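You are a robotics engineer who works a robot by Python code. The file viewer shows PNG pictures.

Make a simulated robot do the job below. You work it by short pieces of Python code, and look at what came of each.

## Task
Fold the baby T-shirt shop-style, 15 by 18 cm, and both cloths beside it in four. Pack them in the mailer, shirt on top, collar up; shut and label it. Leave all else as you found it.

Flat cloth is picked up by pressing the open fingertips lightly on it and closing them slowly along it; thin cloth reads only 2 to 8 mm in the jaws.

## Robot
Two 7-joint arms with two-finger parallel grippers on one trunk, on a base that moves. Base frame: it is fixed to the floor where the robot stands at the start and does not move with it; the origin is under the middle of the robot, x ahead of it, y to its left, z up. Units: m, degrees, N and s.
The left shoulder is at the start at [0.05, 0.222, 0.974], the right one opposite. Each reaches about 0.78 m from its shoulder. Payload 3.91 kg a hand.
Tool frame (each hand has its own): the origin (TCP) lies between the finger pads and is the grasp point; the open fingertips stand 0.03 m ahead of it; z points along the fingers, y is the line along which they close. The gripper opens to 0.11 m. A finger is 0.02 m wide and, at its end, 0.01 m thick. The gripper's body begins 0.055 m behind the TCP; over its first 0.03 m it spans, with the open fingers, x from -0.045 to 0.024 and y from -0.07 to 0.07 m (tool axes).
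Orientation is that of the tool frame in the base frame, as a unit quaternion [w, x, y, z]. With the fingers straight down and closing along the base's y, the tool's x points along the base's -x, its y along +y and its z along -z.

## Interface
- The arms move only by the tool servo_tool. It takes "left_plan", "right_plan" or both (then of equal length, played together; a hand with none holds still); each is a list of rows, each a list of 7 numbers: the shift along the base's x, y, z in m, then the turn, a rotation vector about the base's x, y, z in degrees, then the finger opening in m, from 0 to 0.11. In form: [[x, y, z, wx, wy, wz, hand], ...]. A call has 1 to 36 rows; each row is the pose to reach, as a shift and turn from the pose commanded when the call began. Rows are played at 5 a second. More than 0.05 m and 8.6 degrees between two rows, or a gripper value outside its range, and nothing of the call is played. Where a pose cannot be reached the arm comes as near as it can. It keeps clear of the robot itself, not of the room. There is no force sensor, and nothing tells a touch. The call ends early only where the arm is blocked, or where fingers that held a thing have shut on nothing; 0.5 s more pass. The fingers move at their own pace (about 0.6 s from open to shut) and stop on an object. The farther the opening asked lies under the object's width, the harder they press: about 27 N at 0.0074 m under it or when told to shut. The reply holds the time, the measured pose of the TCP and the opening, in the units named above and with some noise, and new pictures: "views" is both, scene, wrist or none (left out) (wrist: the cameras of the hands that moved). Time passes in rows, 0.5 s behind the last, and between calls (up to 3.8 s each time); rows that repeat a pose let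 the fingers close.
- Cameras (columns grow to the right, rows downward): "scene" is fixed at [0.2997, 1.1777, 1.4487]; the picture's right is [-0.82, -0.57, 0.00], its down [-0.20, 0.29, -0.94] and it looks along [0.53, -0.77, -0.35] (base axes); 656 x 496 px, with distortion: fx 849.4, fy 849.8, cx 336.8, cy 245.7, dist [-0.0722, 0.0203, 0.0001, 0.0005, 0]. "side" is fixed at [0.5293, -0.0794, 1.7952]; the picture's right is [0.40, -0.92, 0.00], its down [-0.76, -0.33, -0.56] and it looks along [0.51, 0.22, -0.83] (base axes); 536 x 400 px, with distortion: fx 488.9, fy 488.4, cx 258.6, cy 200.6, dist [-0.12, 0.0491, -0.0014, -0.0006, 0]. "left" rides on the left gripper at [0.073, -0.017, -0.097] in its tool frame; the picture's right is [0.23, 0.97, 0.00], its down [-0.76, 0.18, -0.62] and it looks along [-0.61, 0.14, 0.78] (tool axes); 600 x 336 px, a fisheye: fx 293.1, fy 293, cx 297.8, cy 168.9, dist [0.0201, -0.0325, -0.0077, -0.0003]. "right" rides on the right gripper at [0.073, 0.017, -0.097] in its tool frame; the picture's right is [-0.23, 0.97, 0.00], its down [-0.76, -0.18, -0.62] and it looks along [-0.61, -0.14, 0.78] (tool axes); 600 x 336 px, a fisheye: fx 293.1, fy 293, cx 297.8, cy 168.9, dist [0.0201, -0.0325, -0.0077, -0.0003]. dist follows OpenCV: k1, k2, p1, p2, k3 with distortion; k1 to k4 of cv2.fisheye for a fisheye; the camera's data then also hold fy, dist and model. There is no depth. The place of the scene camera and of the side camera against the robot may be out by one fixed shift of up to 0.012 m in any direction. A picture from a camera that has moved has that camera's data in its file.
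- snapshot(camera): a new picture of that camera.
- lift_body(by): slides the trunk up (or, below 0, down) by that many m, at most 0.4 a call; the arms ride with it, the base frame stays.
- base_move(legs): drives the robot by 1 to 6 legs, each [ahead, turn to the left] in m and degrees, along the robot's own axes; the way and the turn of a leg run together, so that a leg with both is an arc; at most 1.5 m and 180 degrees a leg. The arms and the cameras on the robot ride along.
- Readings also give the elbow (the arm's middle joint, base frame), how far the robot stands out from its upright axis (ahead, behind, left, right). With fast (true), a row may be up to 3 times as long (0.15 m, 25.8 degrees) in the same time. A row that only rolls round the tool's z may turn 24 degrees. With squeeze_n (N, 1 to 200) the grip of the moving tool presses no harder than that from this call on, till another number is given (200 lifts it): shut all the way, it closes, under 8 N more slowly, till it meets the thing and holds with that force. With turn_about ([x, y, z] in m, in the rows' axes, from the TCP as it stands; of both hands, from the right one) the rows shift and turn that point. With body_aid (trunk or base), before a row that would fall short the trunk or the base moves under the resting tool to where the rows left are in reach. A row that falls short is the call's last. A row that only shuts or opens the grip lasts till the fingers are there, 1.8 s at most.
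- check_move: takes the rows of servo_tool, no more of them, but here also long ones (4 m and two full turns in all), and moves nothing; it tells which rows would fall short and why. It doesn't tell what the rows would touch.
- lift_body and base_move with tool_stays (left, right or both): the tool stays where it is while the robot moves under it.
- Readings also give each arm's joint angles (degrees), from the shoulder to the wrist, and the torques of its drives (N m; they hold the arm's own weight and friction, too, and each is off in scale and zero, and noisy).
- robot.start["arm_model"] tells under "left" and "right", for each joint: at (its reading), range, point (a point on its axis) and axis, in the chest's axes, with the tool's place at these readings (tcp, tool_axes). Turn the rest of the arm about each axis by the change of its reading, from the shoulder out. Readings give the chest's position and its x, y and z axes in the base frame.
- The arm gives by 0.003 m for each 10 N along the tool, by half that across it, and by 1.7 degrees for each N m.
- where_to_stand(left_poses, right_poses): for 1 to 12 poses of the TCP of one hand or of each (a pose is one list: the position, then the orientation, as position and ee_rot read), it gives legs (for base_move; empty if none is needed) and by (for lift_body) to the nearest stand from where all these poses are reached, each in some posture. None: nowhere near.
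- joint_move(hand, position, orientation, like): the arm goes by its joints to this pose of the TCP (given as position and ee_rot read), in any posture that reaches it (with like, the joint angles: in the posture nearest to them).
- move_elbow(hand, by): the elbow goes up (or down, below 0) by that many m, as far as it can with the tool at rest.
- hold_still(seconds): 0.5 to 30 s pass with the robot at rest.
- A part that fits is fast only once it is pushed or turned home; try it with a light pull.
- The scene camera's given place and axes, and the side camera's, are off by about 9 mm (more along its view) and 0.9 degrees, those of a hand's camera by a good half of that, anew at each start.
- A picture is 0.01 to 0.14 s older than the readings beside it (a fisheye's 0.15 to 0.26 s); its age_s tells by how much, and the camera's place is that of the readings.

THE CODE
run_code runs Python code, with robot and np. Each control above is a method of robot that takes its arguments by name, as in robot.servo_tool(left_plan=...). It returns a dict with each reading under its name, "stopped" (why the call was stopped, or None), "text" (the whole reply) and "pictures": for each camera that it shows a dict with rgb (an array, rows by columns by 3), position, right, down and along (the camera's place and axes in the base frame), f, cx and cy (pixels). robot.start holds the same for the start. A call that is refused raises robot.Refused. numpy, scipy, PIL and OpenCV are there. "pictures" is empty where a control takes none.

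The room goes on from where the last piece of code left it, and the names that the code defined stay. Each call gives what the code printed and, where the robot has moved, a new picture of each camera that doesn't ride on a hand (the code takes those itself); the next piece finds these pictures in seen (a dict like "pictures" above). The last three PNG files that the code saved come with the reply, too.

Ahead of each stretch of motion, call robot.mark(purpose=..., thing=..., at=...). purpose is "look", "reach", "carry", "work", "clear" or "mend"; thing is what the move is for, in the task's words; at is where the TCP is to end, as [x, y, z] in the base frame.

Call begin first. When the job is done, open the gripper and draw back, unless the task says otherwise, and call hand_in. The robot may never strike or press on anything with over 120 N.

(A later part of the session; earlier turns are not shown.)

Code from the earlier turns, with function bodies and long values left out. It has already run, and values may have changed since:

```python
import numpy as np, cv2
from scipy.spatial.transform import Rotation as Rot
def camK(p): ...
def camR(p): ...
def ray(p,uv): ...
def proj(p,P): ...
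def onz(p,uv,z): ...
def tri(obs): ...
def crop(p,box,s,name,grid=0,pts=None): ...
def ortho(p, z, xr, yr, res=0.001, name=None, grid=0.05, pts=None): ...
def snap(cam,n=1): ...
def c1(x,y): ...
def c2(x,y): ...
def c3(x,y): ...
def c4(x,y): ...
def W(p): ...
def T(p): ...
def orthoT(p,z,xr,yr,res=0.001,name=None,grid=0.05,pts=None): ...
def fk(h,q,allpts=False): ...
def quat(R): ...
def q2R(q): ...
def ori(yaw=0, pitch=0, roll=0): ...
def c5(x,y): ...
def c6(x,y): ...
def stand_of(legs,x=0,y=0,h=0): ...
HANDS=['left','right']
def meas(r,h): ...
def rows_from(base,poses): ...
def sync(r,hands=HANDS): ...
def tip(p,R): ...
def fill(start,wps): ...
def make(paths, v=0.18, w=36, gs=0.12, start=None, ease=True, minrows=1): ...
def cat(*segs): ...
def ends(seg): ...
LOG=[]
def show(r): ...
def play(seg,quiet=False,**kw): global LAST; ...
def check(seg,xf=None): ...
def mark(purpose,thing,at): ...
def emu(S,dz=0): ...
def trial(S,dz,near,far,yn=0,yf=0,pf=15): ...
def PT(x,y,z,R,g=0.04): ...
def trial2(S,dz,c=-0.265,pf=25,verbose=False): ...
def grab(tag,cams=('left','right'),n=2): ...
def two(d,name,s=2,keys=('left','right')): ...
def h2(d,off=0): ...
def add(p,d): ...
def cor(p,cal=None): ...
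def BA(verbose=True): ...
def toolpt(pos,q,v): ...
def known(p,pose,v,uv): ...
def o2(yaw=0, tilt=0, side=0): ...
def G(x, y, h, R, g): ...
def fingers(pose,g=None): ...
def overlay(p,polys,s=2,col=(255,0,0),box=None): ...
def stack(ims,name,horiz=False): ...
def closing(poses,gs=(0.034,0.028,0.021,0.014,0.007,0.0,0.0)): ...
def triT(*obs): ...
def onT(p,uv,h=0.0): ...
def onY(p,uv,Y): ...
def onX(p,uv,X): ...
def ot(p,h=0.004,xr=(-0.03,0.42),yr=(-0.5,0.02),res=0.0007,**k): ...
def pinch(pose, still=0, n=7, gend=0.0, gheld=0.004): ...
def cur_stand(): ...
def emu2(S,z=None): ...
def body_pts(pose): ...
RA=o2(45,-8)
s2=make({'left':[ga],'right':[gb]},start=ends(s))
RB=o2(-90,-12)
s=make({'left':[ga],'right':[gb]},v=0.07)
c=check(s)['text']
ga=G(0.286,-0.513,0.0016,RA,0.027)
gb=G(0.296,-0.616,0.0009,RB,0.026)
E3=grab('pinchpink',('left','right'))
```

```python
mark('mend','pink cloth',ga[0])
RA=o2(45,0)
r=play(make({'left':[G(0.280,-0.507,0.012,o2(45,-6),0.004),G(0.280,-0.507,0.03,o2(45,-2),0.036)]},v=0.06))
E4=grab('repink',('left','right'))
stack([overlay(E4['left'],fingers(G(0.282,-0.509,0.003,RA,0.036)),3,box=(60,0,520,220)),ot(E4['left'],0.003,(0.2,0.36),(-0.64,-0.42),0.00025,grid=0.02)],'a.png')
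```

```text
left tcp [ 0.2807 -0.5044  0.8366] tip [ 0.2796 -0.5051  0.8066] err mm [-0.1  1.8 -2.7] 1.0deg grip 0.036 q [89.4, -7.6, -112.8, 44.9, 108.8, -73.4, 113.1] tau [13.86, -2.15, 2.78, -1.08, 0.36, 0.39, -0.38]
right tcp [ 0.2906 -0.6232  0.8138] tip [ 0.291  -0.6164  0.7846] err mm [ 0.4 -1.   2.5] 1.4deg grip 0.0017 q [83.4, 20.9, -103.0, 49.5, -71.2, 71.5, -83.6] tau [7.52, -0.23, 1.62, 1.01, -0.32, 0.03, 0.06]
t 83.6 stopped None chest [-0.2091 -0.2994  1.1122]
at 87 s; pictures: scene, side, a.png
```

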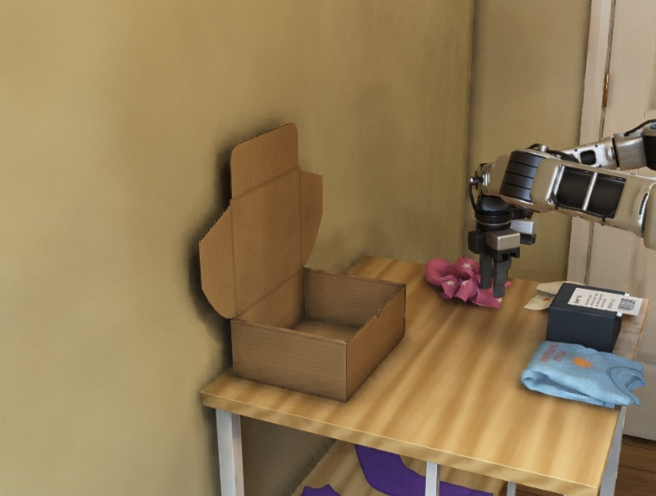

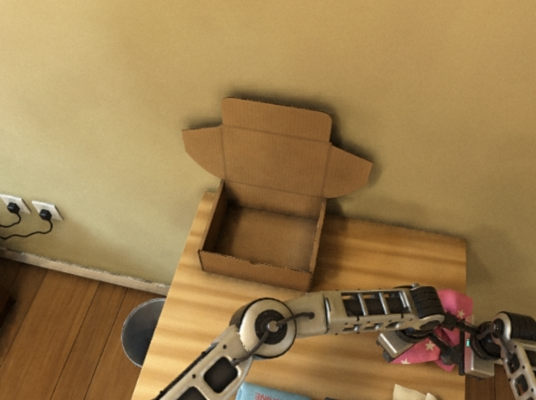

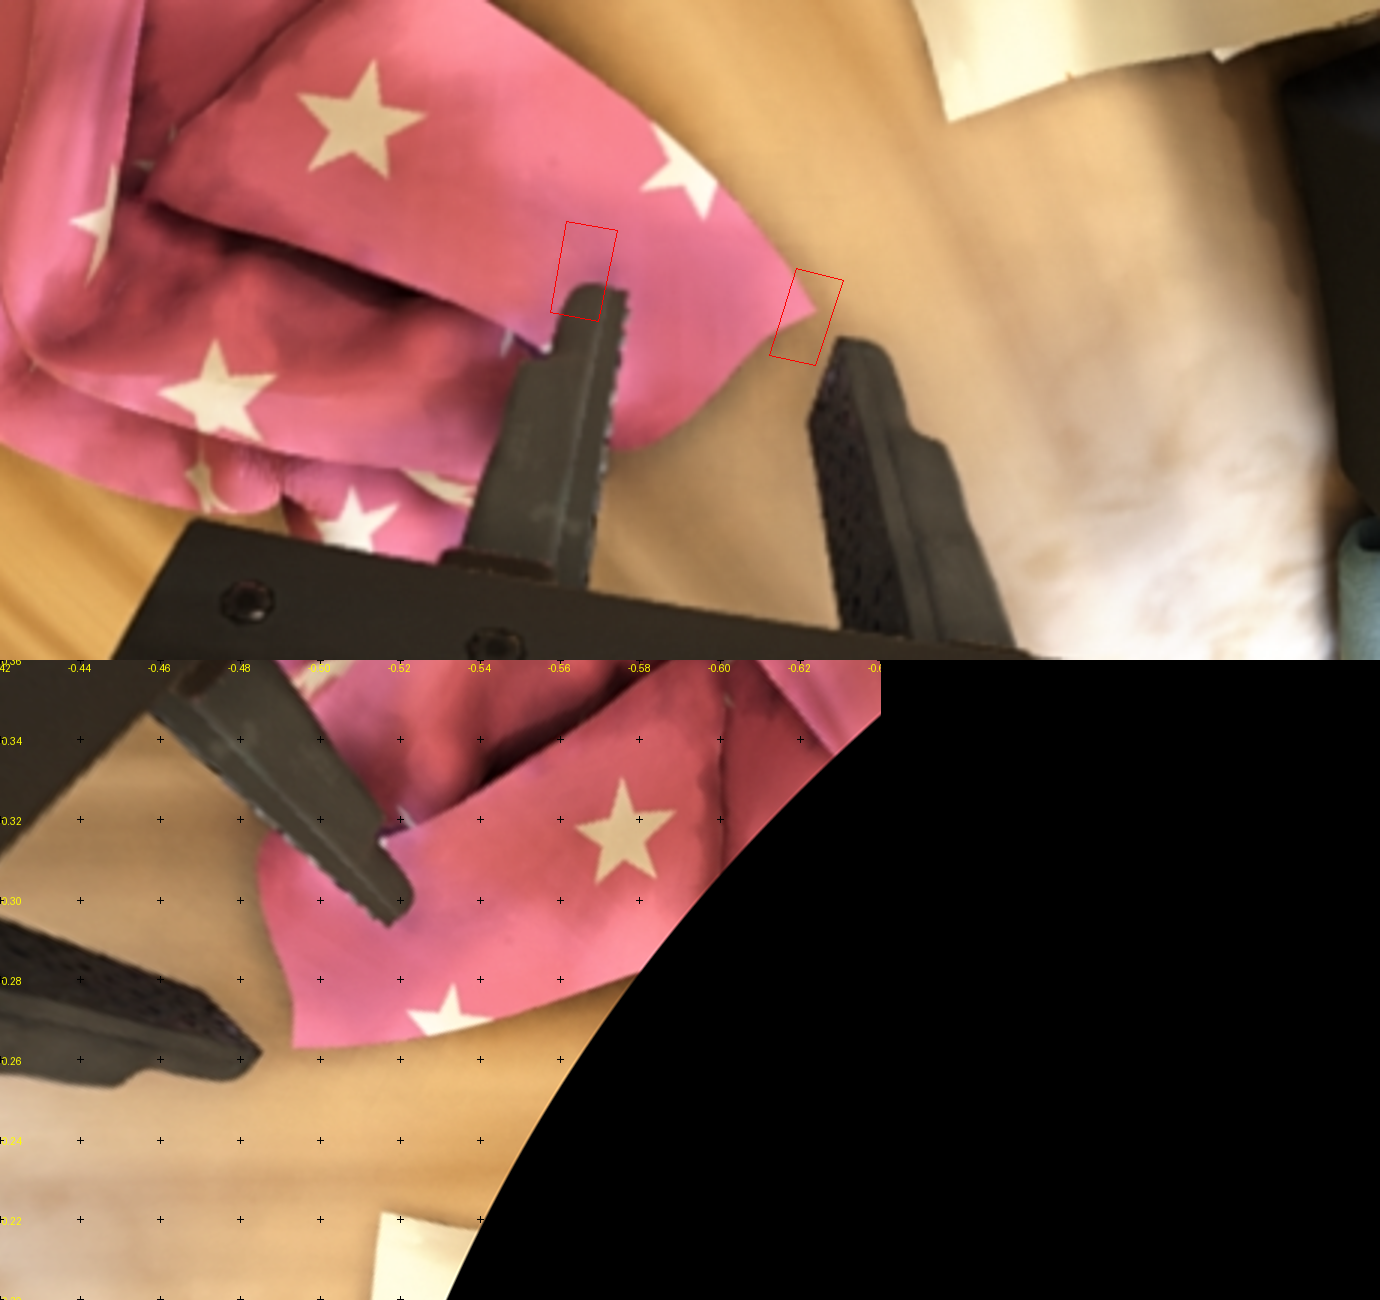

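```python
RB2=o2(-90,-27)
gb2=G(0.291,-0.616,0.006,RB2,0)
ga=G(0.2855,-0.5155,0.0008,RA,0.036)
s=make({'left':[G(0.283,-0.511,0.018,o2(45,-2),0.036),ga],'right':[gb2,gb2]},v=0.05)
c=check(s)['text']; print(c)
if c.startswith('every'):
    r=play(s)
    r=play({'left':pinch(ga,0,9,gheld=0.003)})
    E5=grab('pinchpink2',('left','right'))
    stack([overlay(E5['left'],[],3,box=(60,0,520,220)),overlay(E5['right'],[],3,box=(60,0,520,220))],'a.png')
```

```text
every row is in reach
left tcp [ 0.2857 -0.5159  0.8132] tip [ 0.2858 -0.516   0.7832] err mm [ 0.2 -0.4  3.4] 0.4deg grip 0.0359 q [85.3, -13.1, -113.9, 35.5, 106.1, -73.0, 110.4] tau [8.37, -1.72, 0.38, -1.31, 0.32, 0.06, -0.16]
right tcp [ 0.2906 -0.6293  0.8169] tip [ 0.2906 -0.6158  0.7901] err mm [-0.4  0.3  0.6] 0.3deg grip 0.0 q [78.9, 19.7, -95.4, 36.5, -61.6, 78.1, -97.2] tau [9.67, 1.39, 1.43, 1.13, 0.17, 0.08, -0.02]
t 89.4 stopped None chest [-0.2095 -0.299   1.1123]
left tcp [ 0.2859 -0.5166  0.8131] tip [ 0.2861 -0.5165  0.7831] err mm [ 0.4 -1.1  3.3] 0.4deg grip 0.0 q [86.1, -13.9, -117.2, 34.8, 109.6, -72.1, 109.7] tau [8.67, -0.97, 0.39, -1.54, 0.15, -0.11, -0.11]
right tcp [ 0.2906 -0.6296  0.817 ] tip [ 0.2906 -0.6161  0.7902] err mm [-0.4  0.   0.7] 0.3deg grip 0.0 q [78.8, 19.7, -95.4, 36.5, -61.6, 78.0, -97.2] tau [9.46, 1.42, 2.12, 0.67, 0.25, 0.11, -0.04]
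t 97.5 stopped None chest [-0.2095 -0.2992  1.1128]
at 98 s; pictures: scene, side, a.png
```

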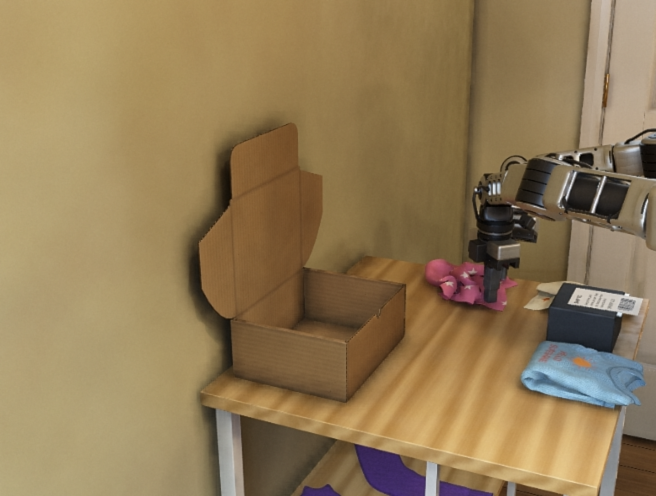

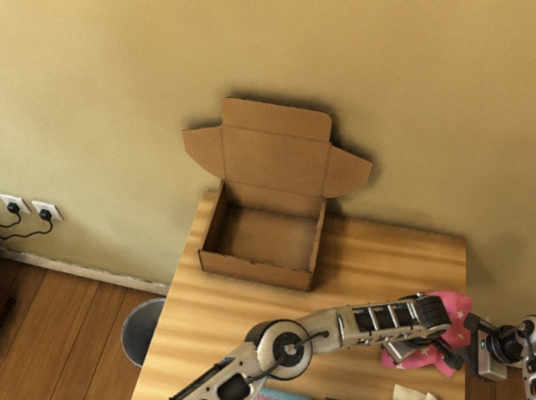

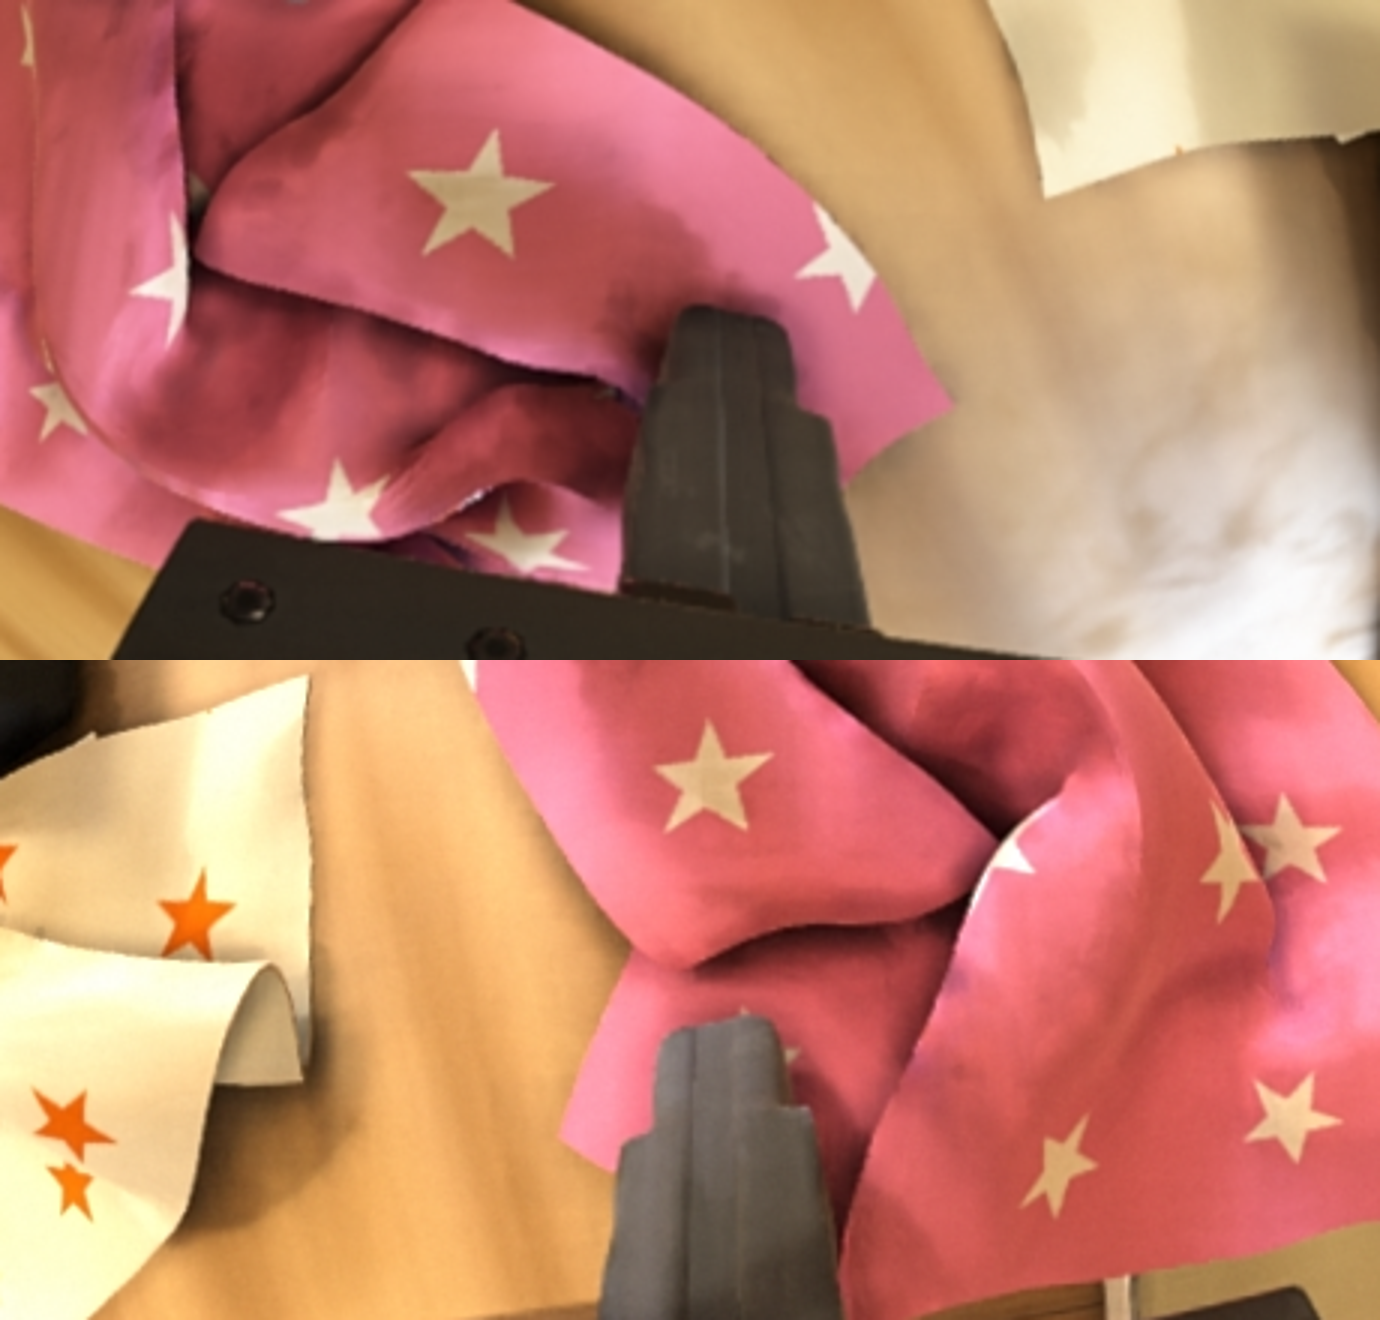

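```python
s=make({'left':[G(0.283,-0.513,0.014,o2(42,0),0.006),G(0.27,-0.505,0.045,o2(25,0),0.045)],'right':[G(0.29,-0.617,0.018,o2(-90,-26),0.006),G(0.288,-0.622,0.045,o2(-90,-20),0.045)]},v=0.07)
c=check(s)['text']; print(c)
if c.startswith('every'):
    r=play(s)
    E6=grab('repink2',('left','right','scene','side'))
    two(E6,'a.png')
    stack([ot(E6['left'],0.003,(0.22,0.42),(-0.68,-0.44),0.0003,grid=0.02),ot(E6['right'],0.003,(0.22,0.42),(-0.68,-0.44),0.0003,grid=0.02)],'b.png',True)
    crop(E6['scene'],(415,240,535,325),10,'c.png')
```

```text
every row is in reach
left tcp [ 0.2692 -0.505   0.8543] tip [ 0.2692 -0.5051  0.8243] err mm [-0.8 -0.   0.3] 0.1deg grip 0.0451 q [93.0, -6.6, -113.5, 51.6, 107.7, -73.4, 97.9] tau [11.0, -0.7, 1.69, -2.08, 0.2, -0.06, -0.15]
right tcp [ 0.2877 -0.6322  0.8562] tip [ 0.2878 -0.622   0.828 ] err mm [-0.3  0.   0.6] 0.3deg grip 0.0451 q [85.2, 24.0, -98.3, 48.8, -66.4, 77.4, -87.3] tau [9.99, 1.62, 2.31, 0.51, 0.03, 0.01, 0.07]
t 99.0 stopped None chest [-0.2091 -0.2994  1.1128]
at 99 s; pictures: scene, side, a.png, b.png, c.png
```

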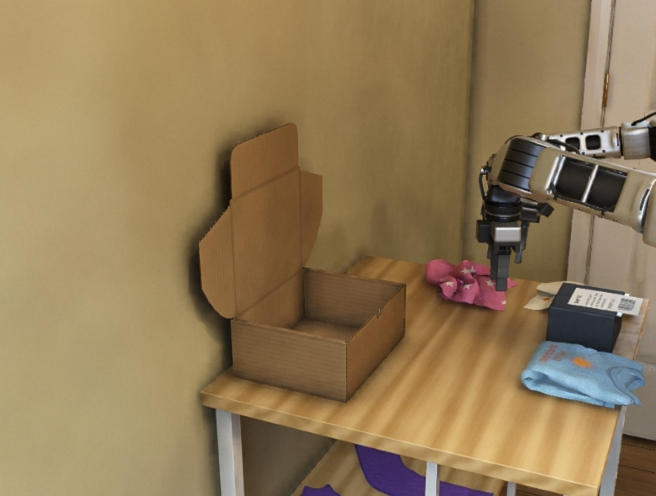

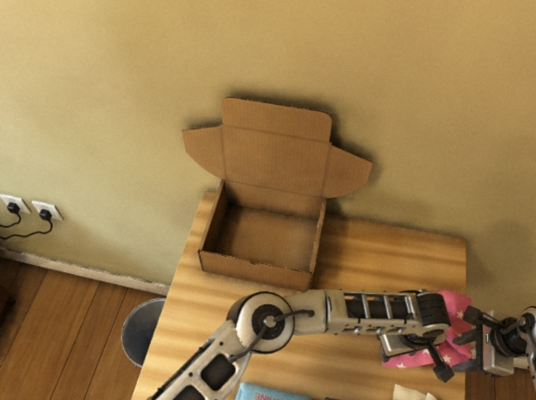

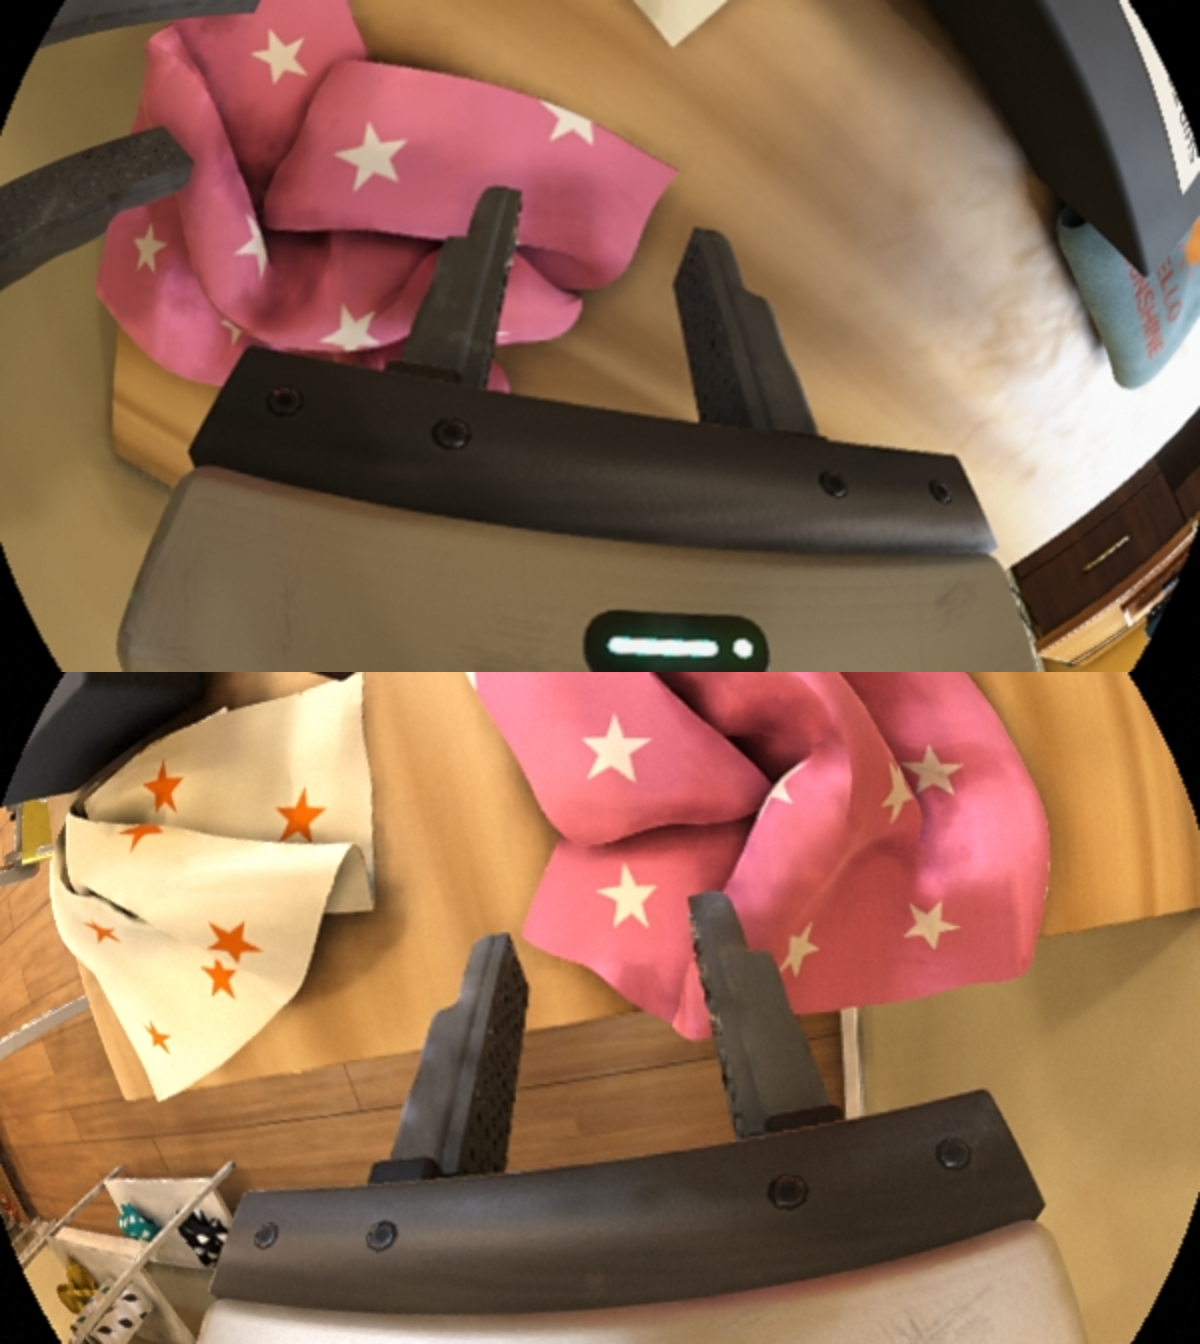

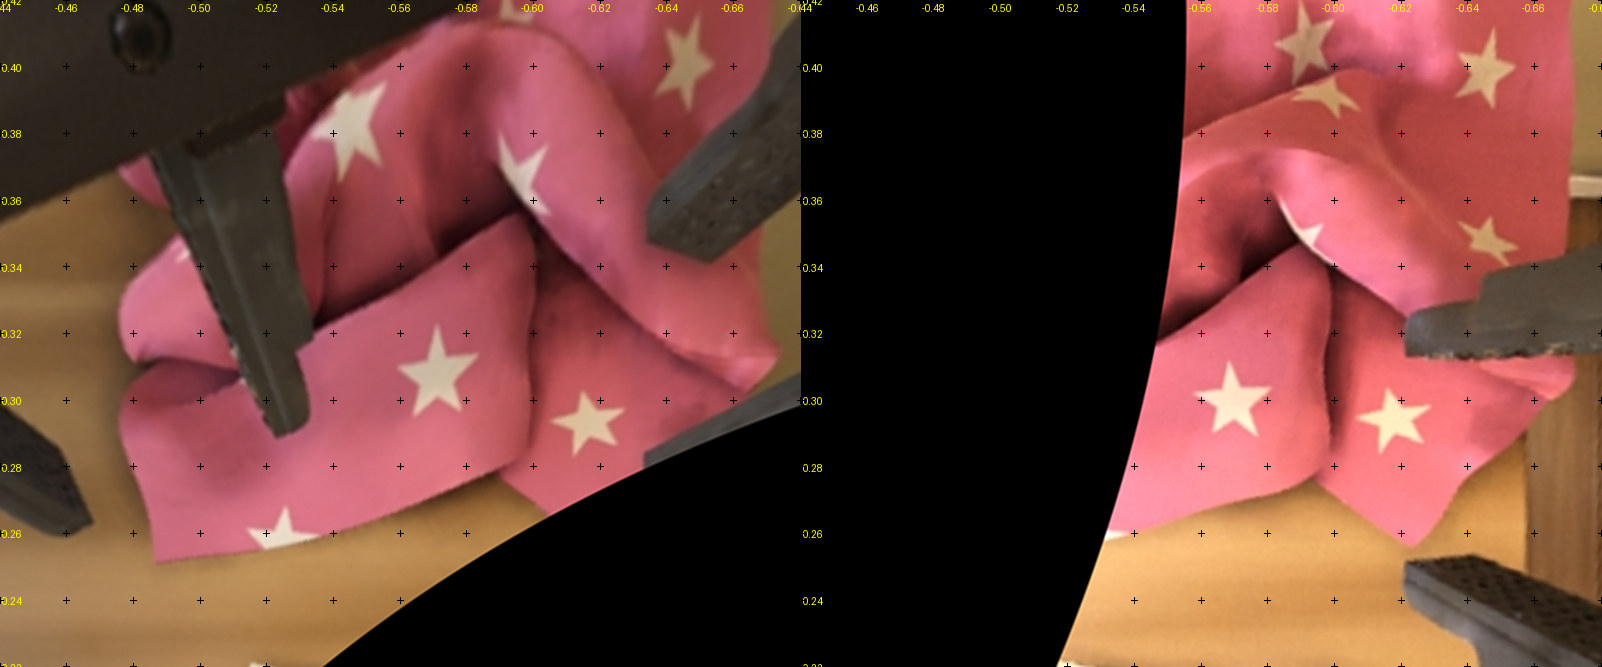

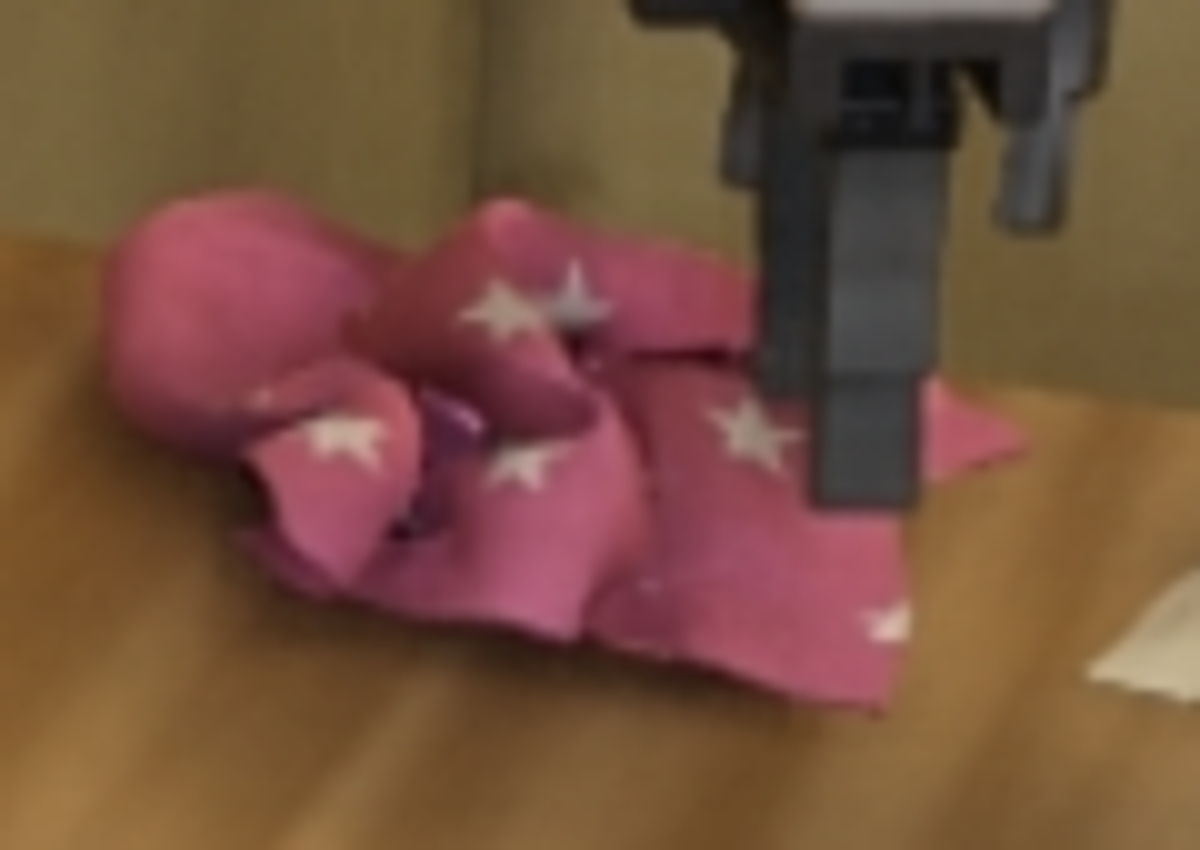

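```python
for cmd,r in LOG:
    for h in HANDS:
        p,R=meas(r,h); tp=p+0.03*R[:,2]
        if tp[2]<0.7885:
            e=np.degrees(Rot.from_matrix(cmd[h][1].T@R).as_rotvec())
            print(r['t'],h,'tip',tp,'dz %.1f'%((p-cmd[h][0])[2]*1000),'rot err tool',e.round(2),'side slope deg %.2f'%np.degrees(R[2,1]),'g',r[h+'_grip_width'])
# heights of the near edge by two hand views
crop(E6['left'],(120,0,360,180),6,'a.png',grid=20)
crop(E6['right'],(220,0,420,200),6,'b.png',grid=20)
```

```text
12.1 left tip [ 0.0333 -0.1157  0.7835] dz 2.5 rot err tool [-0.01  0.11  0.12] side slope deg 0.01 g 0.0398
12.1 right tip [ 0.2841 -0.0419  0.7851] dz 1.5 rot err tool [-0.26  0.01  0.03] side slope deg 0.26 g 0.0399
12.9 left tip [ 0.0334 -0.1161  0.7831] dz 6.1 rot err tool [ 0.37 -0.31  0.12] side slope deg -0.37 g 0.0394
12.9 right tip [ 0.2842 -0.0418  0.7847] dz 5.0 rot err tool [-0.33 -0.23  0.04] side slope deg 0.33 g 0.0401
20.6 left tip [ 0.0333 -0.1165  0.7836] dz 2.1 rot err tool [ 0.27 -0.44 -0.34] side slope deg -0.27 g 0.0065
20.6 right tip [ 0.2839 -0.041   0.7851] dz 1.9 rot err tool [ 0.03 -0.39 -0.12] side slope deg -0.06 g 0.0036
39.7 left tip [ 0.0418 -0.1667  0.7835] dz 1.5 rot err tool [ 0.45  0.15 -0.11] side slope deg -0.45 g 0.0282
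39.7 right tip [ 0.2621 -0.1034  0.7839] dz 1.5 rot err tool [-0.08 -0.16 -0.22] side slope deg 0.05 g 0.0315
41.3 left tip [ 0.0422 -0.1784  0.7835] dz 1.5 rot err tool [ 0.23  0.02 -0.11] side slope deg -0.23 g 0.0032
41.3 right tip [ 0.2633 -0.1165  0.784 ] dz 1.6 rot err tool [-0.4  -0.23  0.03] side slope deg 0.40 g 0.0024
57.2 left tip [ 0.3089 -0.2242  0.7879] dz 1.1 rot err tool [-0.02 -0.02 -0.08] side slope deg 0.00 g 0.0333
57.2 right tip [ 0.2987 -0.3378  0.7879] dz 0.4 rot err tool [-0.04  0.3  -0.16] side slope deg 0.08 g 0.0333
59.6 left tip [ 0.2969 -0.224   0.7873] dz 1.5 rot err tool [ 0.06 -0.09 -0.25] side slope deg -0.10 g 0.0032
59.6 right tip [ 0.2857 -0.3378  0.7866] dz 0.8 rot err tool [-0.16  0.29 -0.43] side slope deg 0.28 g 0.0039
80.8 left tip [ 0.2856 -0.5132  0.7838] dz 2.4 rot err tool [ 0.12 -0.04  0.02] side slope deg -0.12 g 0.0269
80.8 right tip [ 0.2957 -0.6158  0.7838] dz 2.4 rot err tool [-0.27  0.2   0.04] side slope deg 0.25 g 0.0253
82.3 left tip [ 0.2822 -0.5093  0.7838] dz 1.8 rot err tool [0.17 0.11 0.03] side slope deg -0.17 g 0.0
82.3 right tip [ 0.291  -0.6159  0.7837] dz 1.8 rot err tool [-0.47 -0.06 -0.15] side slope deg 0.49 g 0.0017
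83.6 right tip [ 0.291  -0.6164  0.7846] dz 2.5 rot err tool [-0.82  1.14 -0.2 ] side slope deg 0.84 g 0.0017
89.4 left tip [ 0.2858 -0.516   0.7832] dz 3.4 rot err tool [ 0.31 -0.1  -0.18] side slope deg -0.31 g 0.0359
97.5 left tip [ 0.2861 -0.5165  0.7831] dz 3.3 rot err tool [ 0.16 -0.3  -0.08] side slope deg -0.16 g 0.0
at 99 s; pictures: a.png, b.png
```

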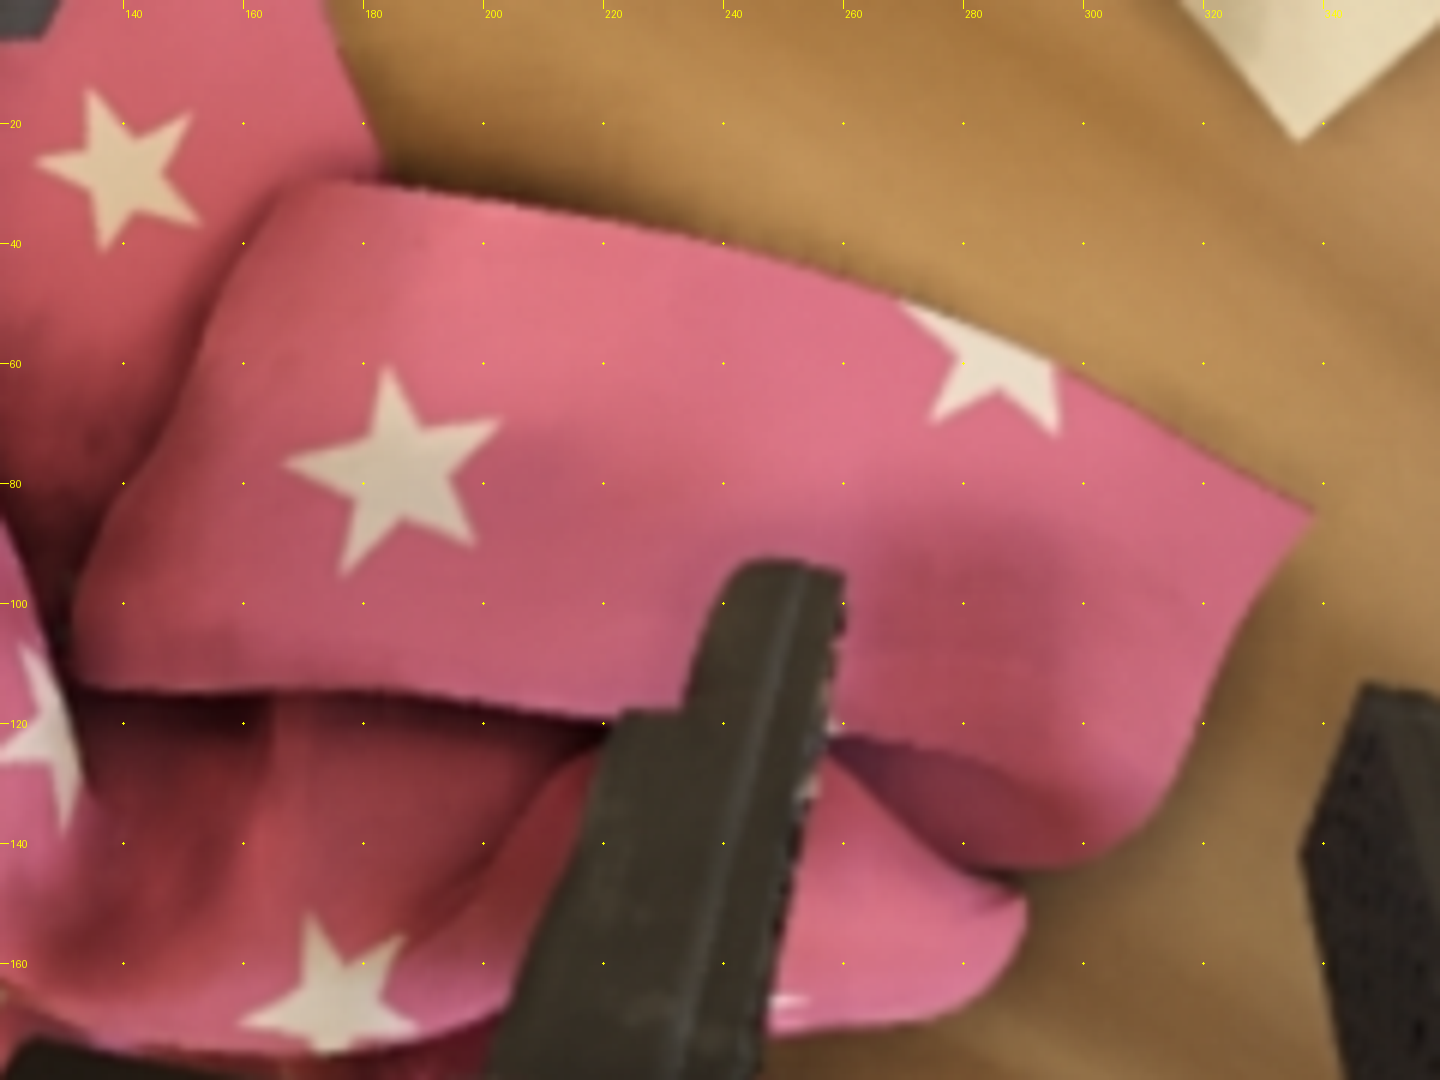

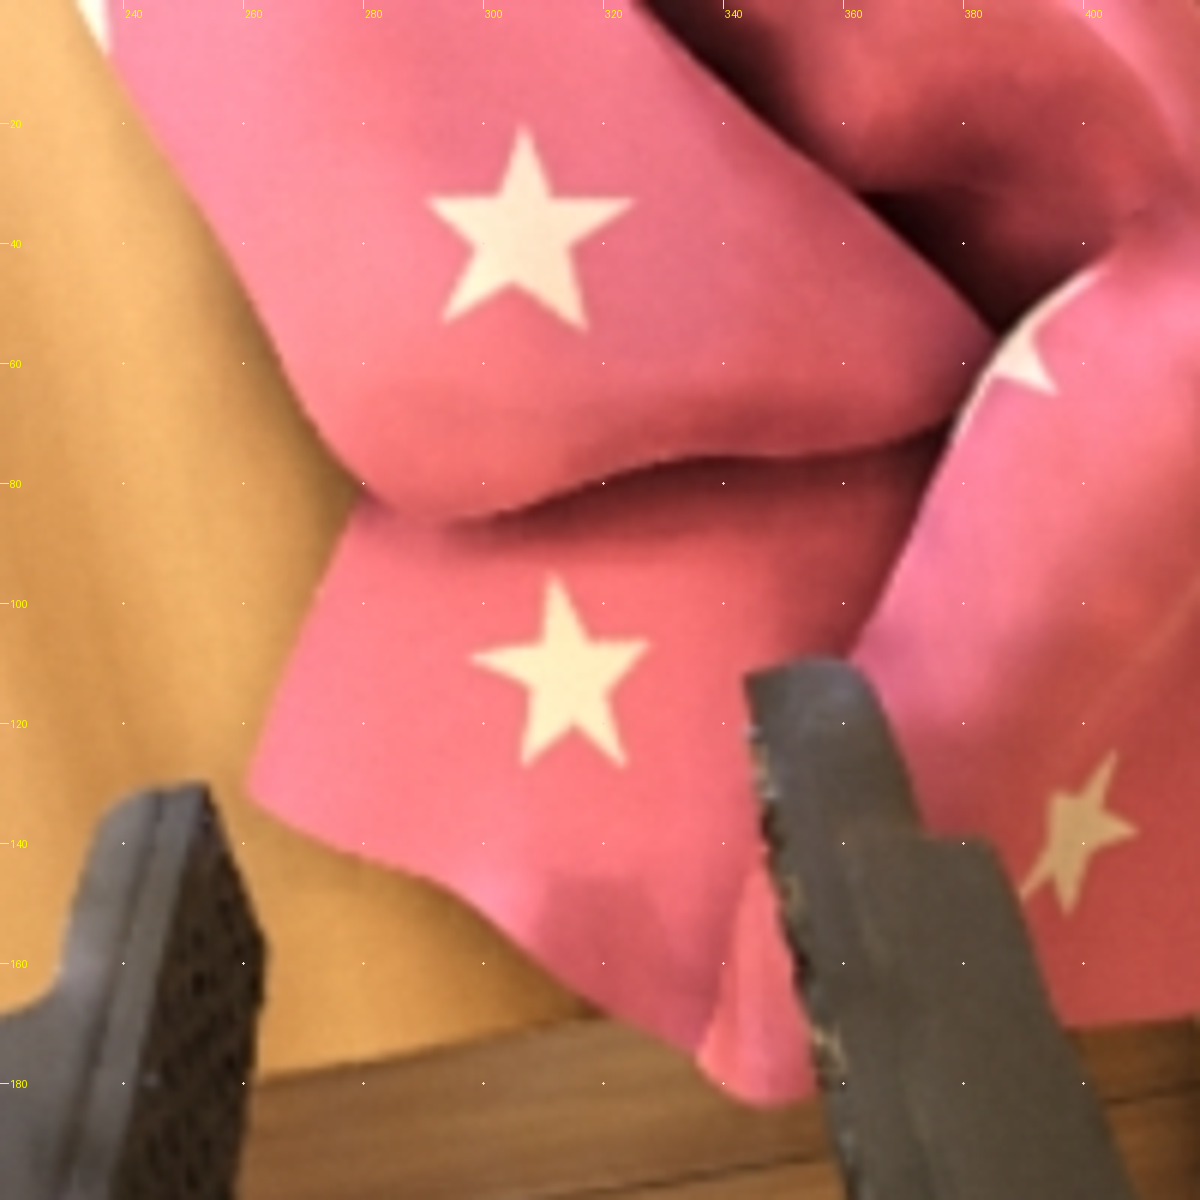

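```python
RA=o2(7,0)
ga=G(0.2605,-0.5165,0.001,RA,0.037)
s=make({'left':[G(0.262,-0.515,0.02,o2(10,0),0.038),ga]},v=0.06)
c=check(s)['text']; print(c)
if c.startswith('every'):
    r=play(s)
    r=play({'left':pinch(ga,0.4,9,gheld=0.003)})
    E7=grab('pinchpink3',('left',))
    stack([overlay(E7['left'],[],3,box=(60,0,520,220))],'a.png')
```

```text
every row is in reach
left tcp [ 0.2608 -0.5169  0.8125] tip [ 0.2608 -0.517   0.7825] err mm [ 0.3 -0.4  2.5] 0.2deg grip 0.035 q [86.7, -10.2, -113.1, 45.9, 103.6, -71.6, 79.5] tau [9.21, -0.58, 1.08, -1.04, 0.23, -0.03, -0.15]
right tcp [ 0.2874 -0.6323  0.8561] tip [ 0.2875 -0.6221  0.8279] err mm [-0.6 -0.   0.5] 0.3deg grip 0.0451 q [85.2, 24.0, -98.3, 48.7, -66.3, 77.4, -87.3] tau [9.49, 1.04, 2.56, 0.19, 0.1, 0.05, -0.03]
t 100.6 stopped None chest [-0.2094 -0.2992  1.1128]
left tcp [ 0.2597 -0.5107  0.8125] tip [ 0.2598 -0.5109  0.7825] err mm [-0.  -1.   2.5] 0.5deg grip 0.0026 q [87.9, -8.5, -114.4, 49.5, 104.3, -70.1, 80.8] tau [9.14, -0.04, 0.82, -1.08, 0.17, -0.22, -0.16]
right tcp [ 0.2873 -0.6323  0.8562] tip [ 0.2874 -0.6221  0.828 ] err mm [-0.7 -0.   0.6] 0.3deg grip 0.0451 q [85.2, 24.0, -98.3, 48.7, -66.3, 77.4, -87.3] tau [9.88, 1.1, 2.66, 0.59, 0.1, 0.04, -0.07]
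t 104.1 stopped None chest [-0.2094 -0.2993  1.1128]
at 104 s; pictures: scene, side, a.png
```

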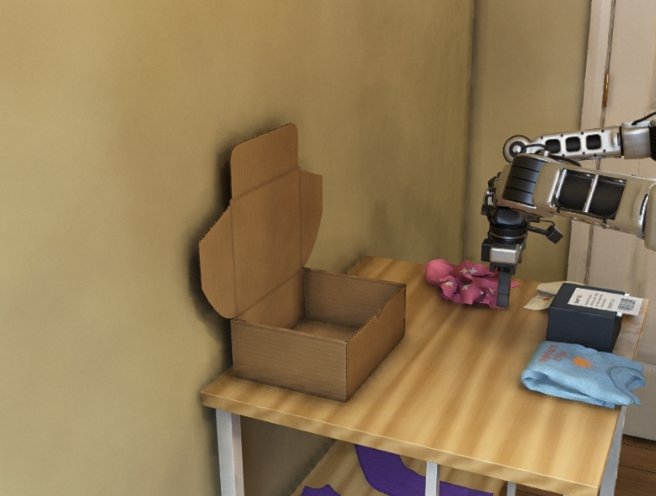

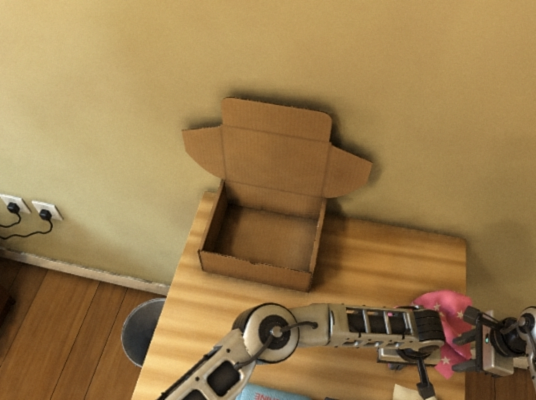

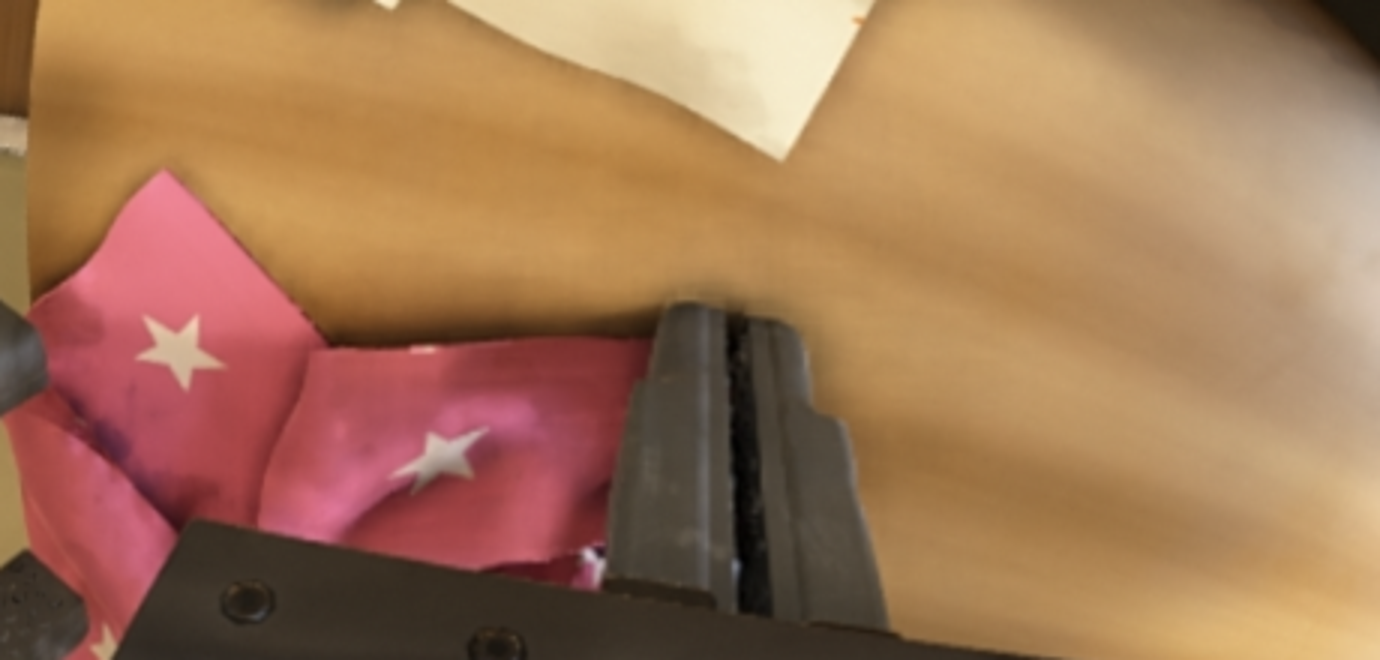

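```python
RB=o2(-90,0)
s=make({'left':[G(0.26,-0.50,0.018,RA,0),G(0.26,-0.455,0.04,o2(5,0,-8),0)],'right':[G(0.288,-0.622,0.04,o2(-90,-15),0.04),G(0.289,-0.620,0.025,o2(-90,-2),0.036)]},v=0.07)
s2=make({'right':[G(0.289,-0.620,0.0005,RB,0.036)],'left':[(None,)]},start=ends(s))
c=check(cat(s,s2))['text']; print(c)
if c.startswith('every'):
    r=play(s)
    E8=grab('preB',('left','right'))
    stack([overlay(E8['left'],[],3,box=(60,0,520,220)),overlay(E8['right'],fingers(G(0.289,-0.620,0.003,RB,0.036)),3,box=(60,0,520,220))],'a.png')
    ot(E8['right'],0.003,(0.22,0.42),(-0.68,-0.44),0.0003,grid=0.02,name='b.png')
```

```text
every row is in reach
left tcp [ 0.2595 -0.4511  0.8502] tip [ 0.2599 -0.4553  0.8205] err mm [-0.1 -0.3  0.1] 0.1deg grip 0.0026 q [96.6, 10.5, -114.6, 77.9, 102.5, -60.8, 86.5] tau [10.77, -0.37, 2.54, -1.21, 0.22, 0.15, -0.08]
right tcp [ 0.289  -0.6213  0.8341] tip [ 0.2891 -0.6203  0.8041] err mm [ 0.  -0.3 -0.2] 0.3deg grip 0.036 q [89.5, 19.1, -109.8, 55.8, -77.0, 72.7, -73.2] tau [9.61, 1.16, 2.6, 0.06, -0.16, 0.06, -0.06]
t 106.2 stopped None chest [-0.2091 -0.2994  1.1126]
at 106 s; pictures: scene, side, a.png, b.png
```

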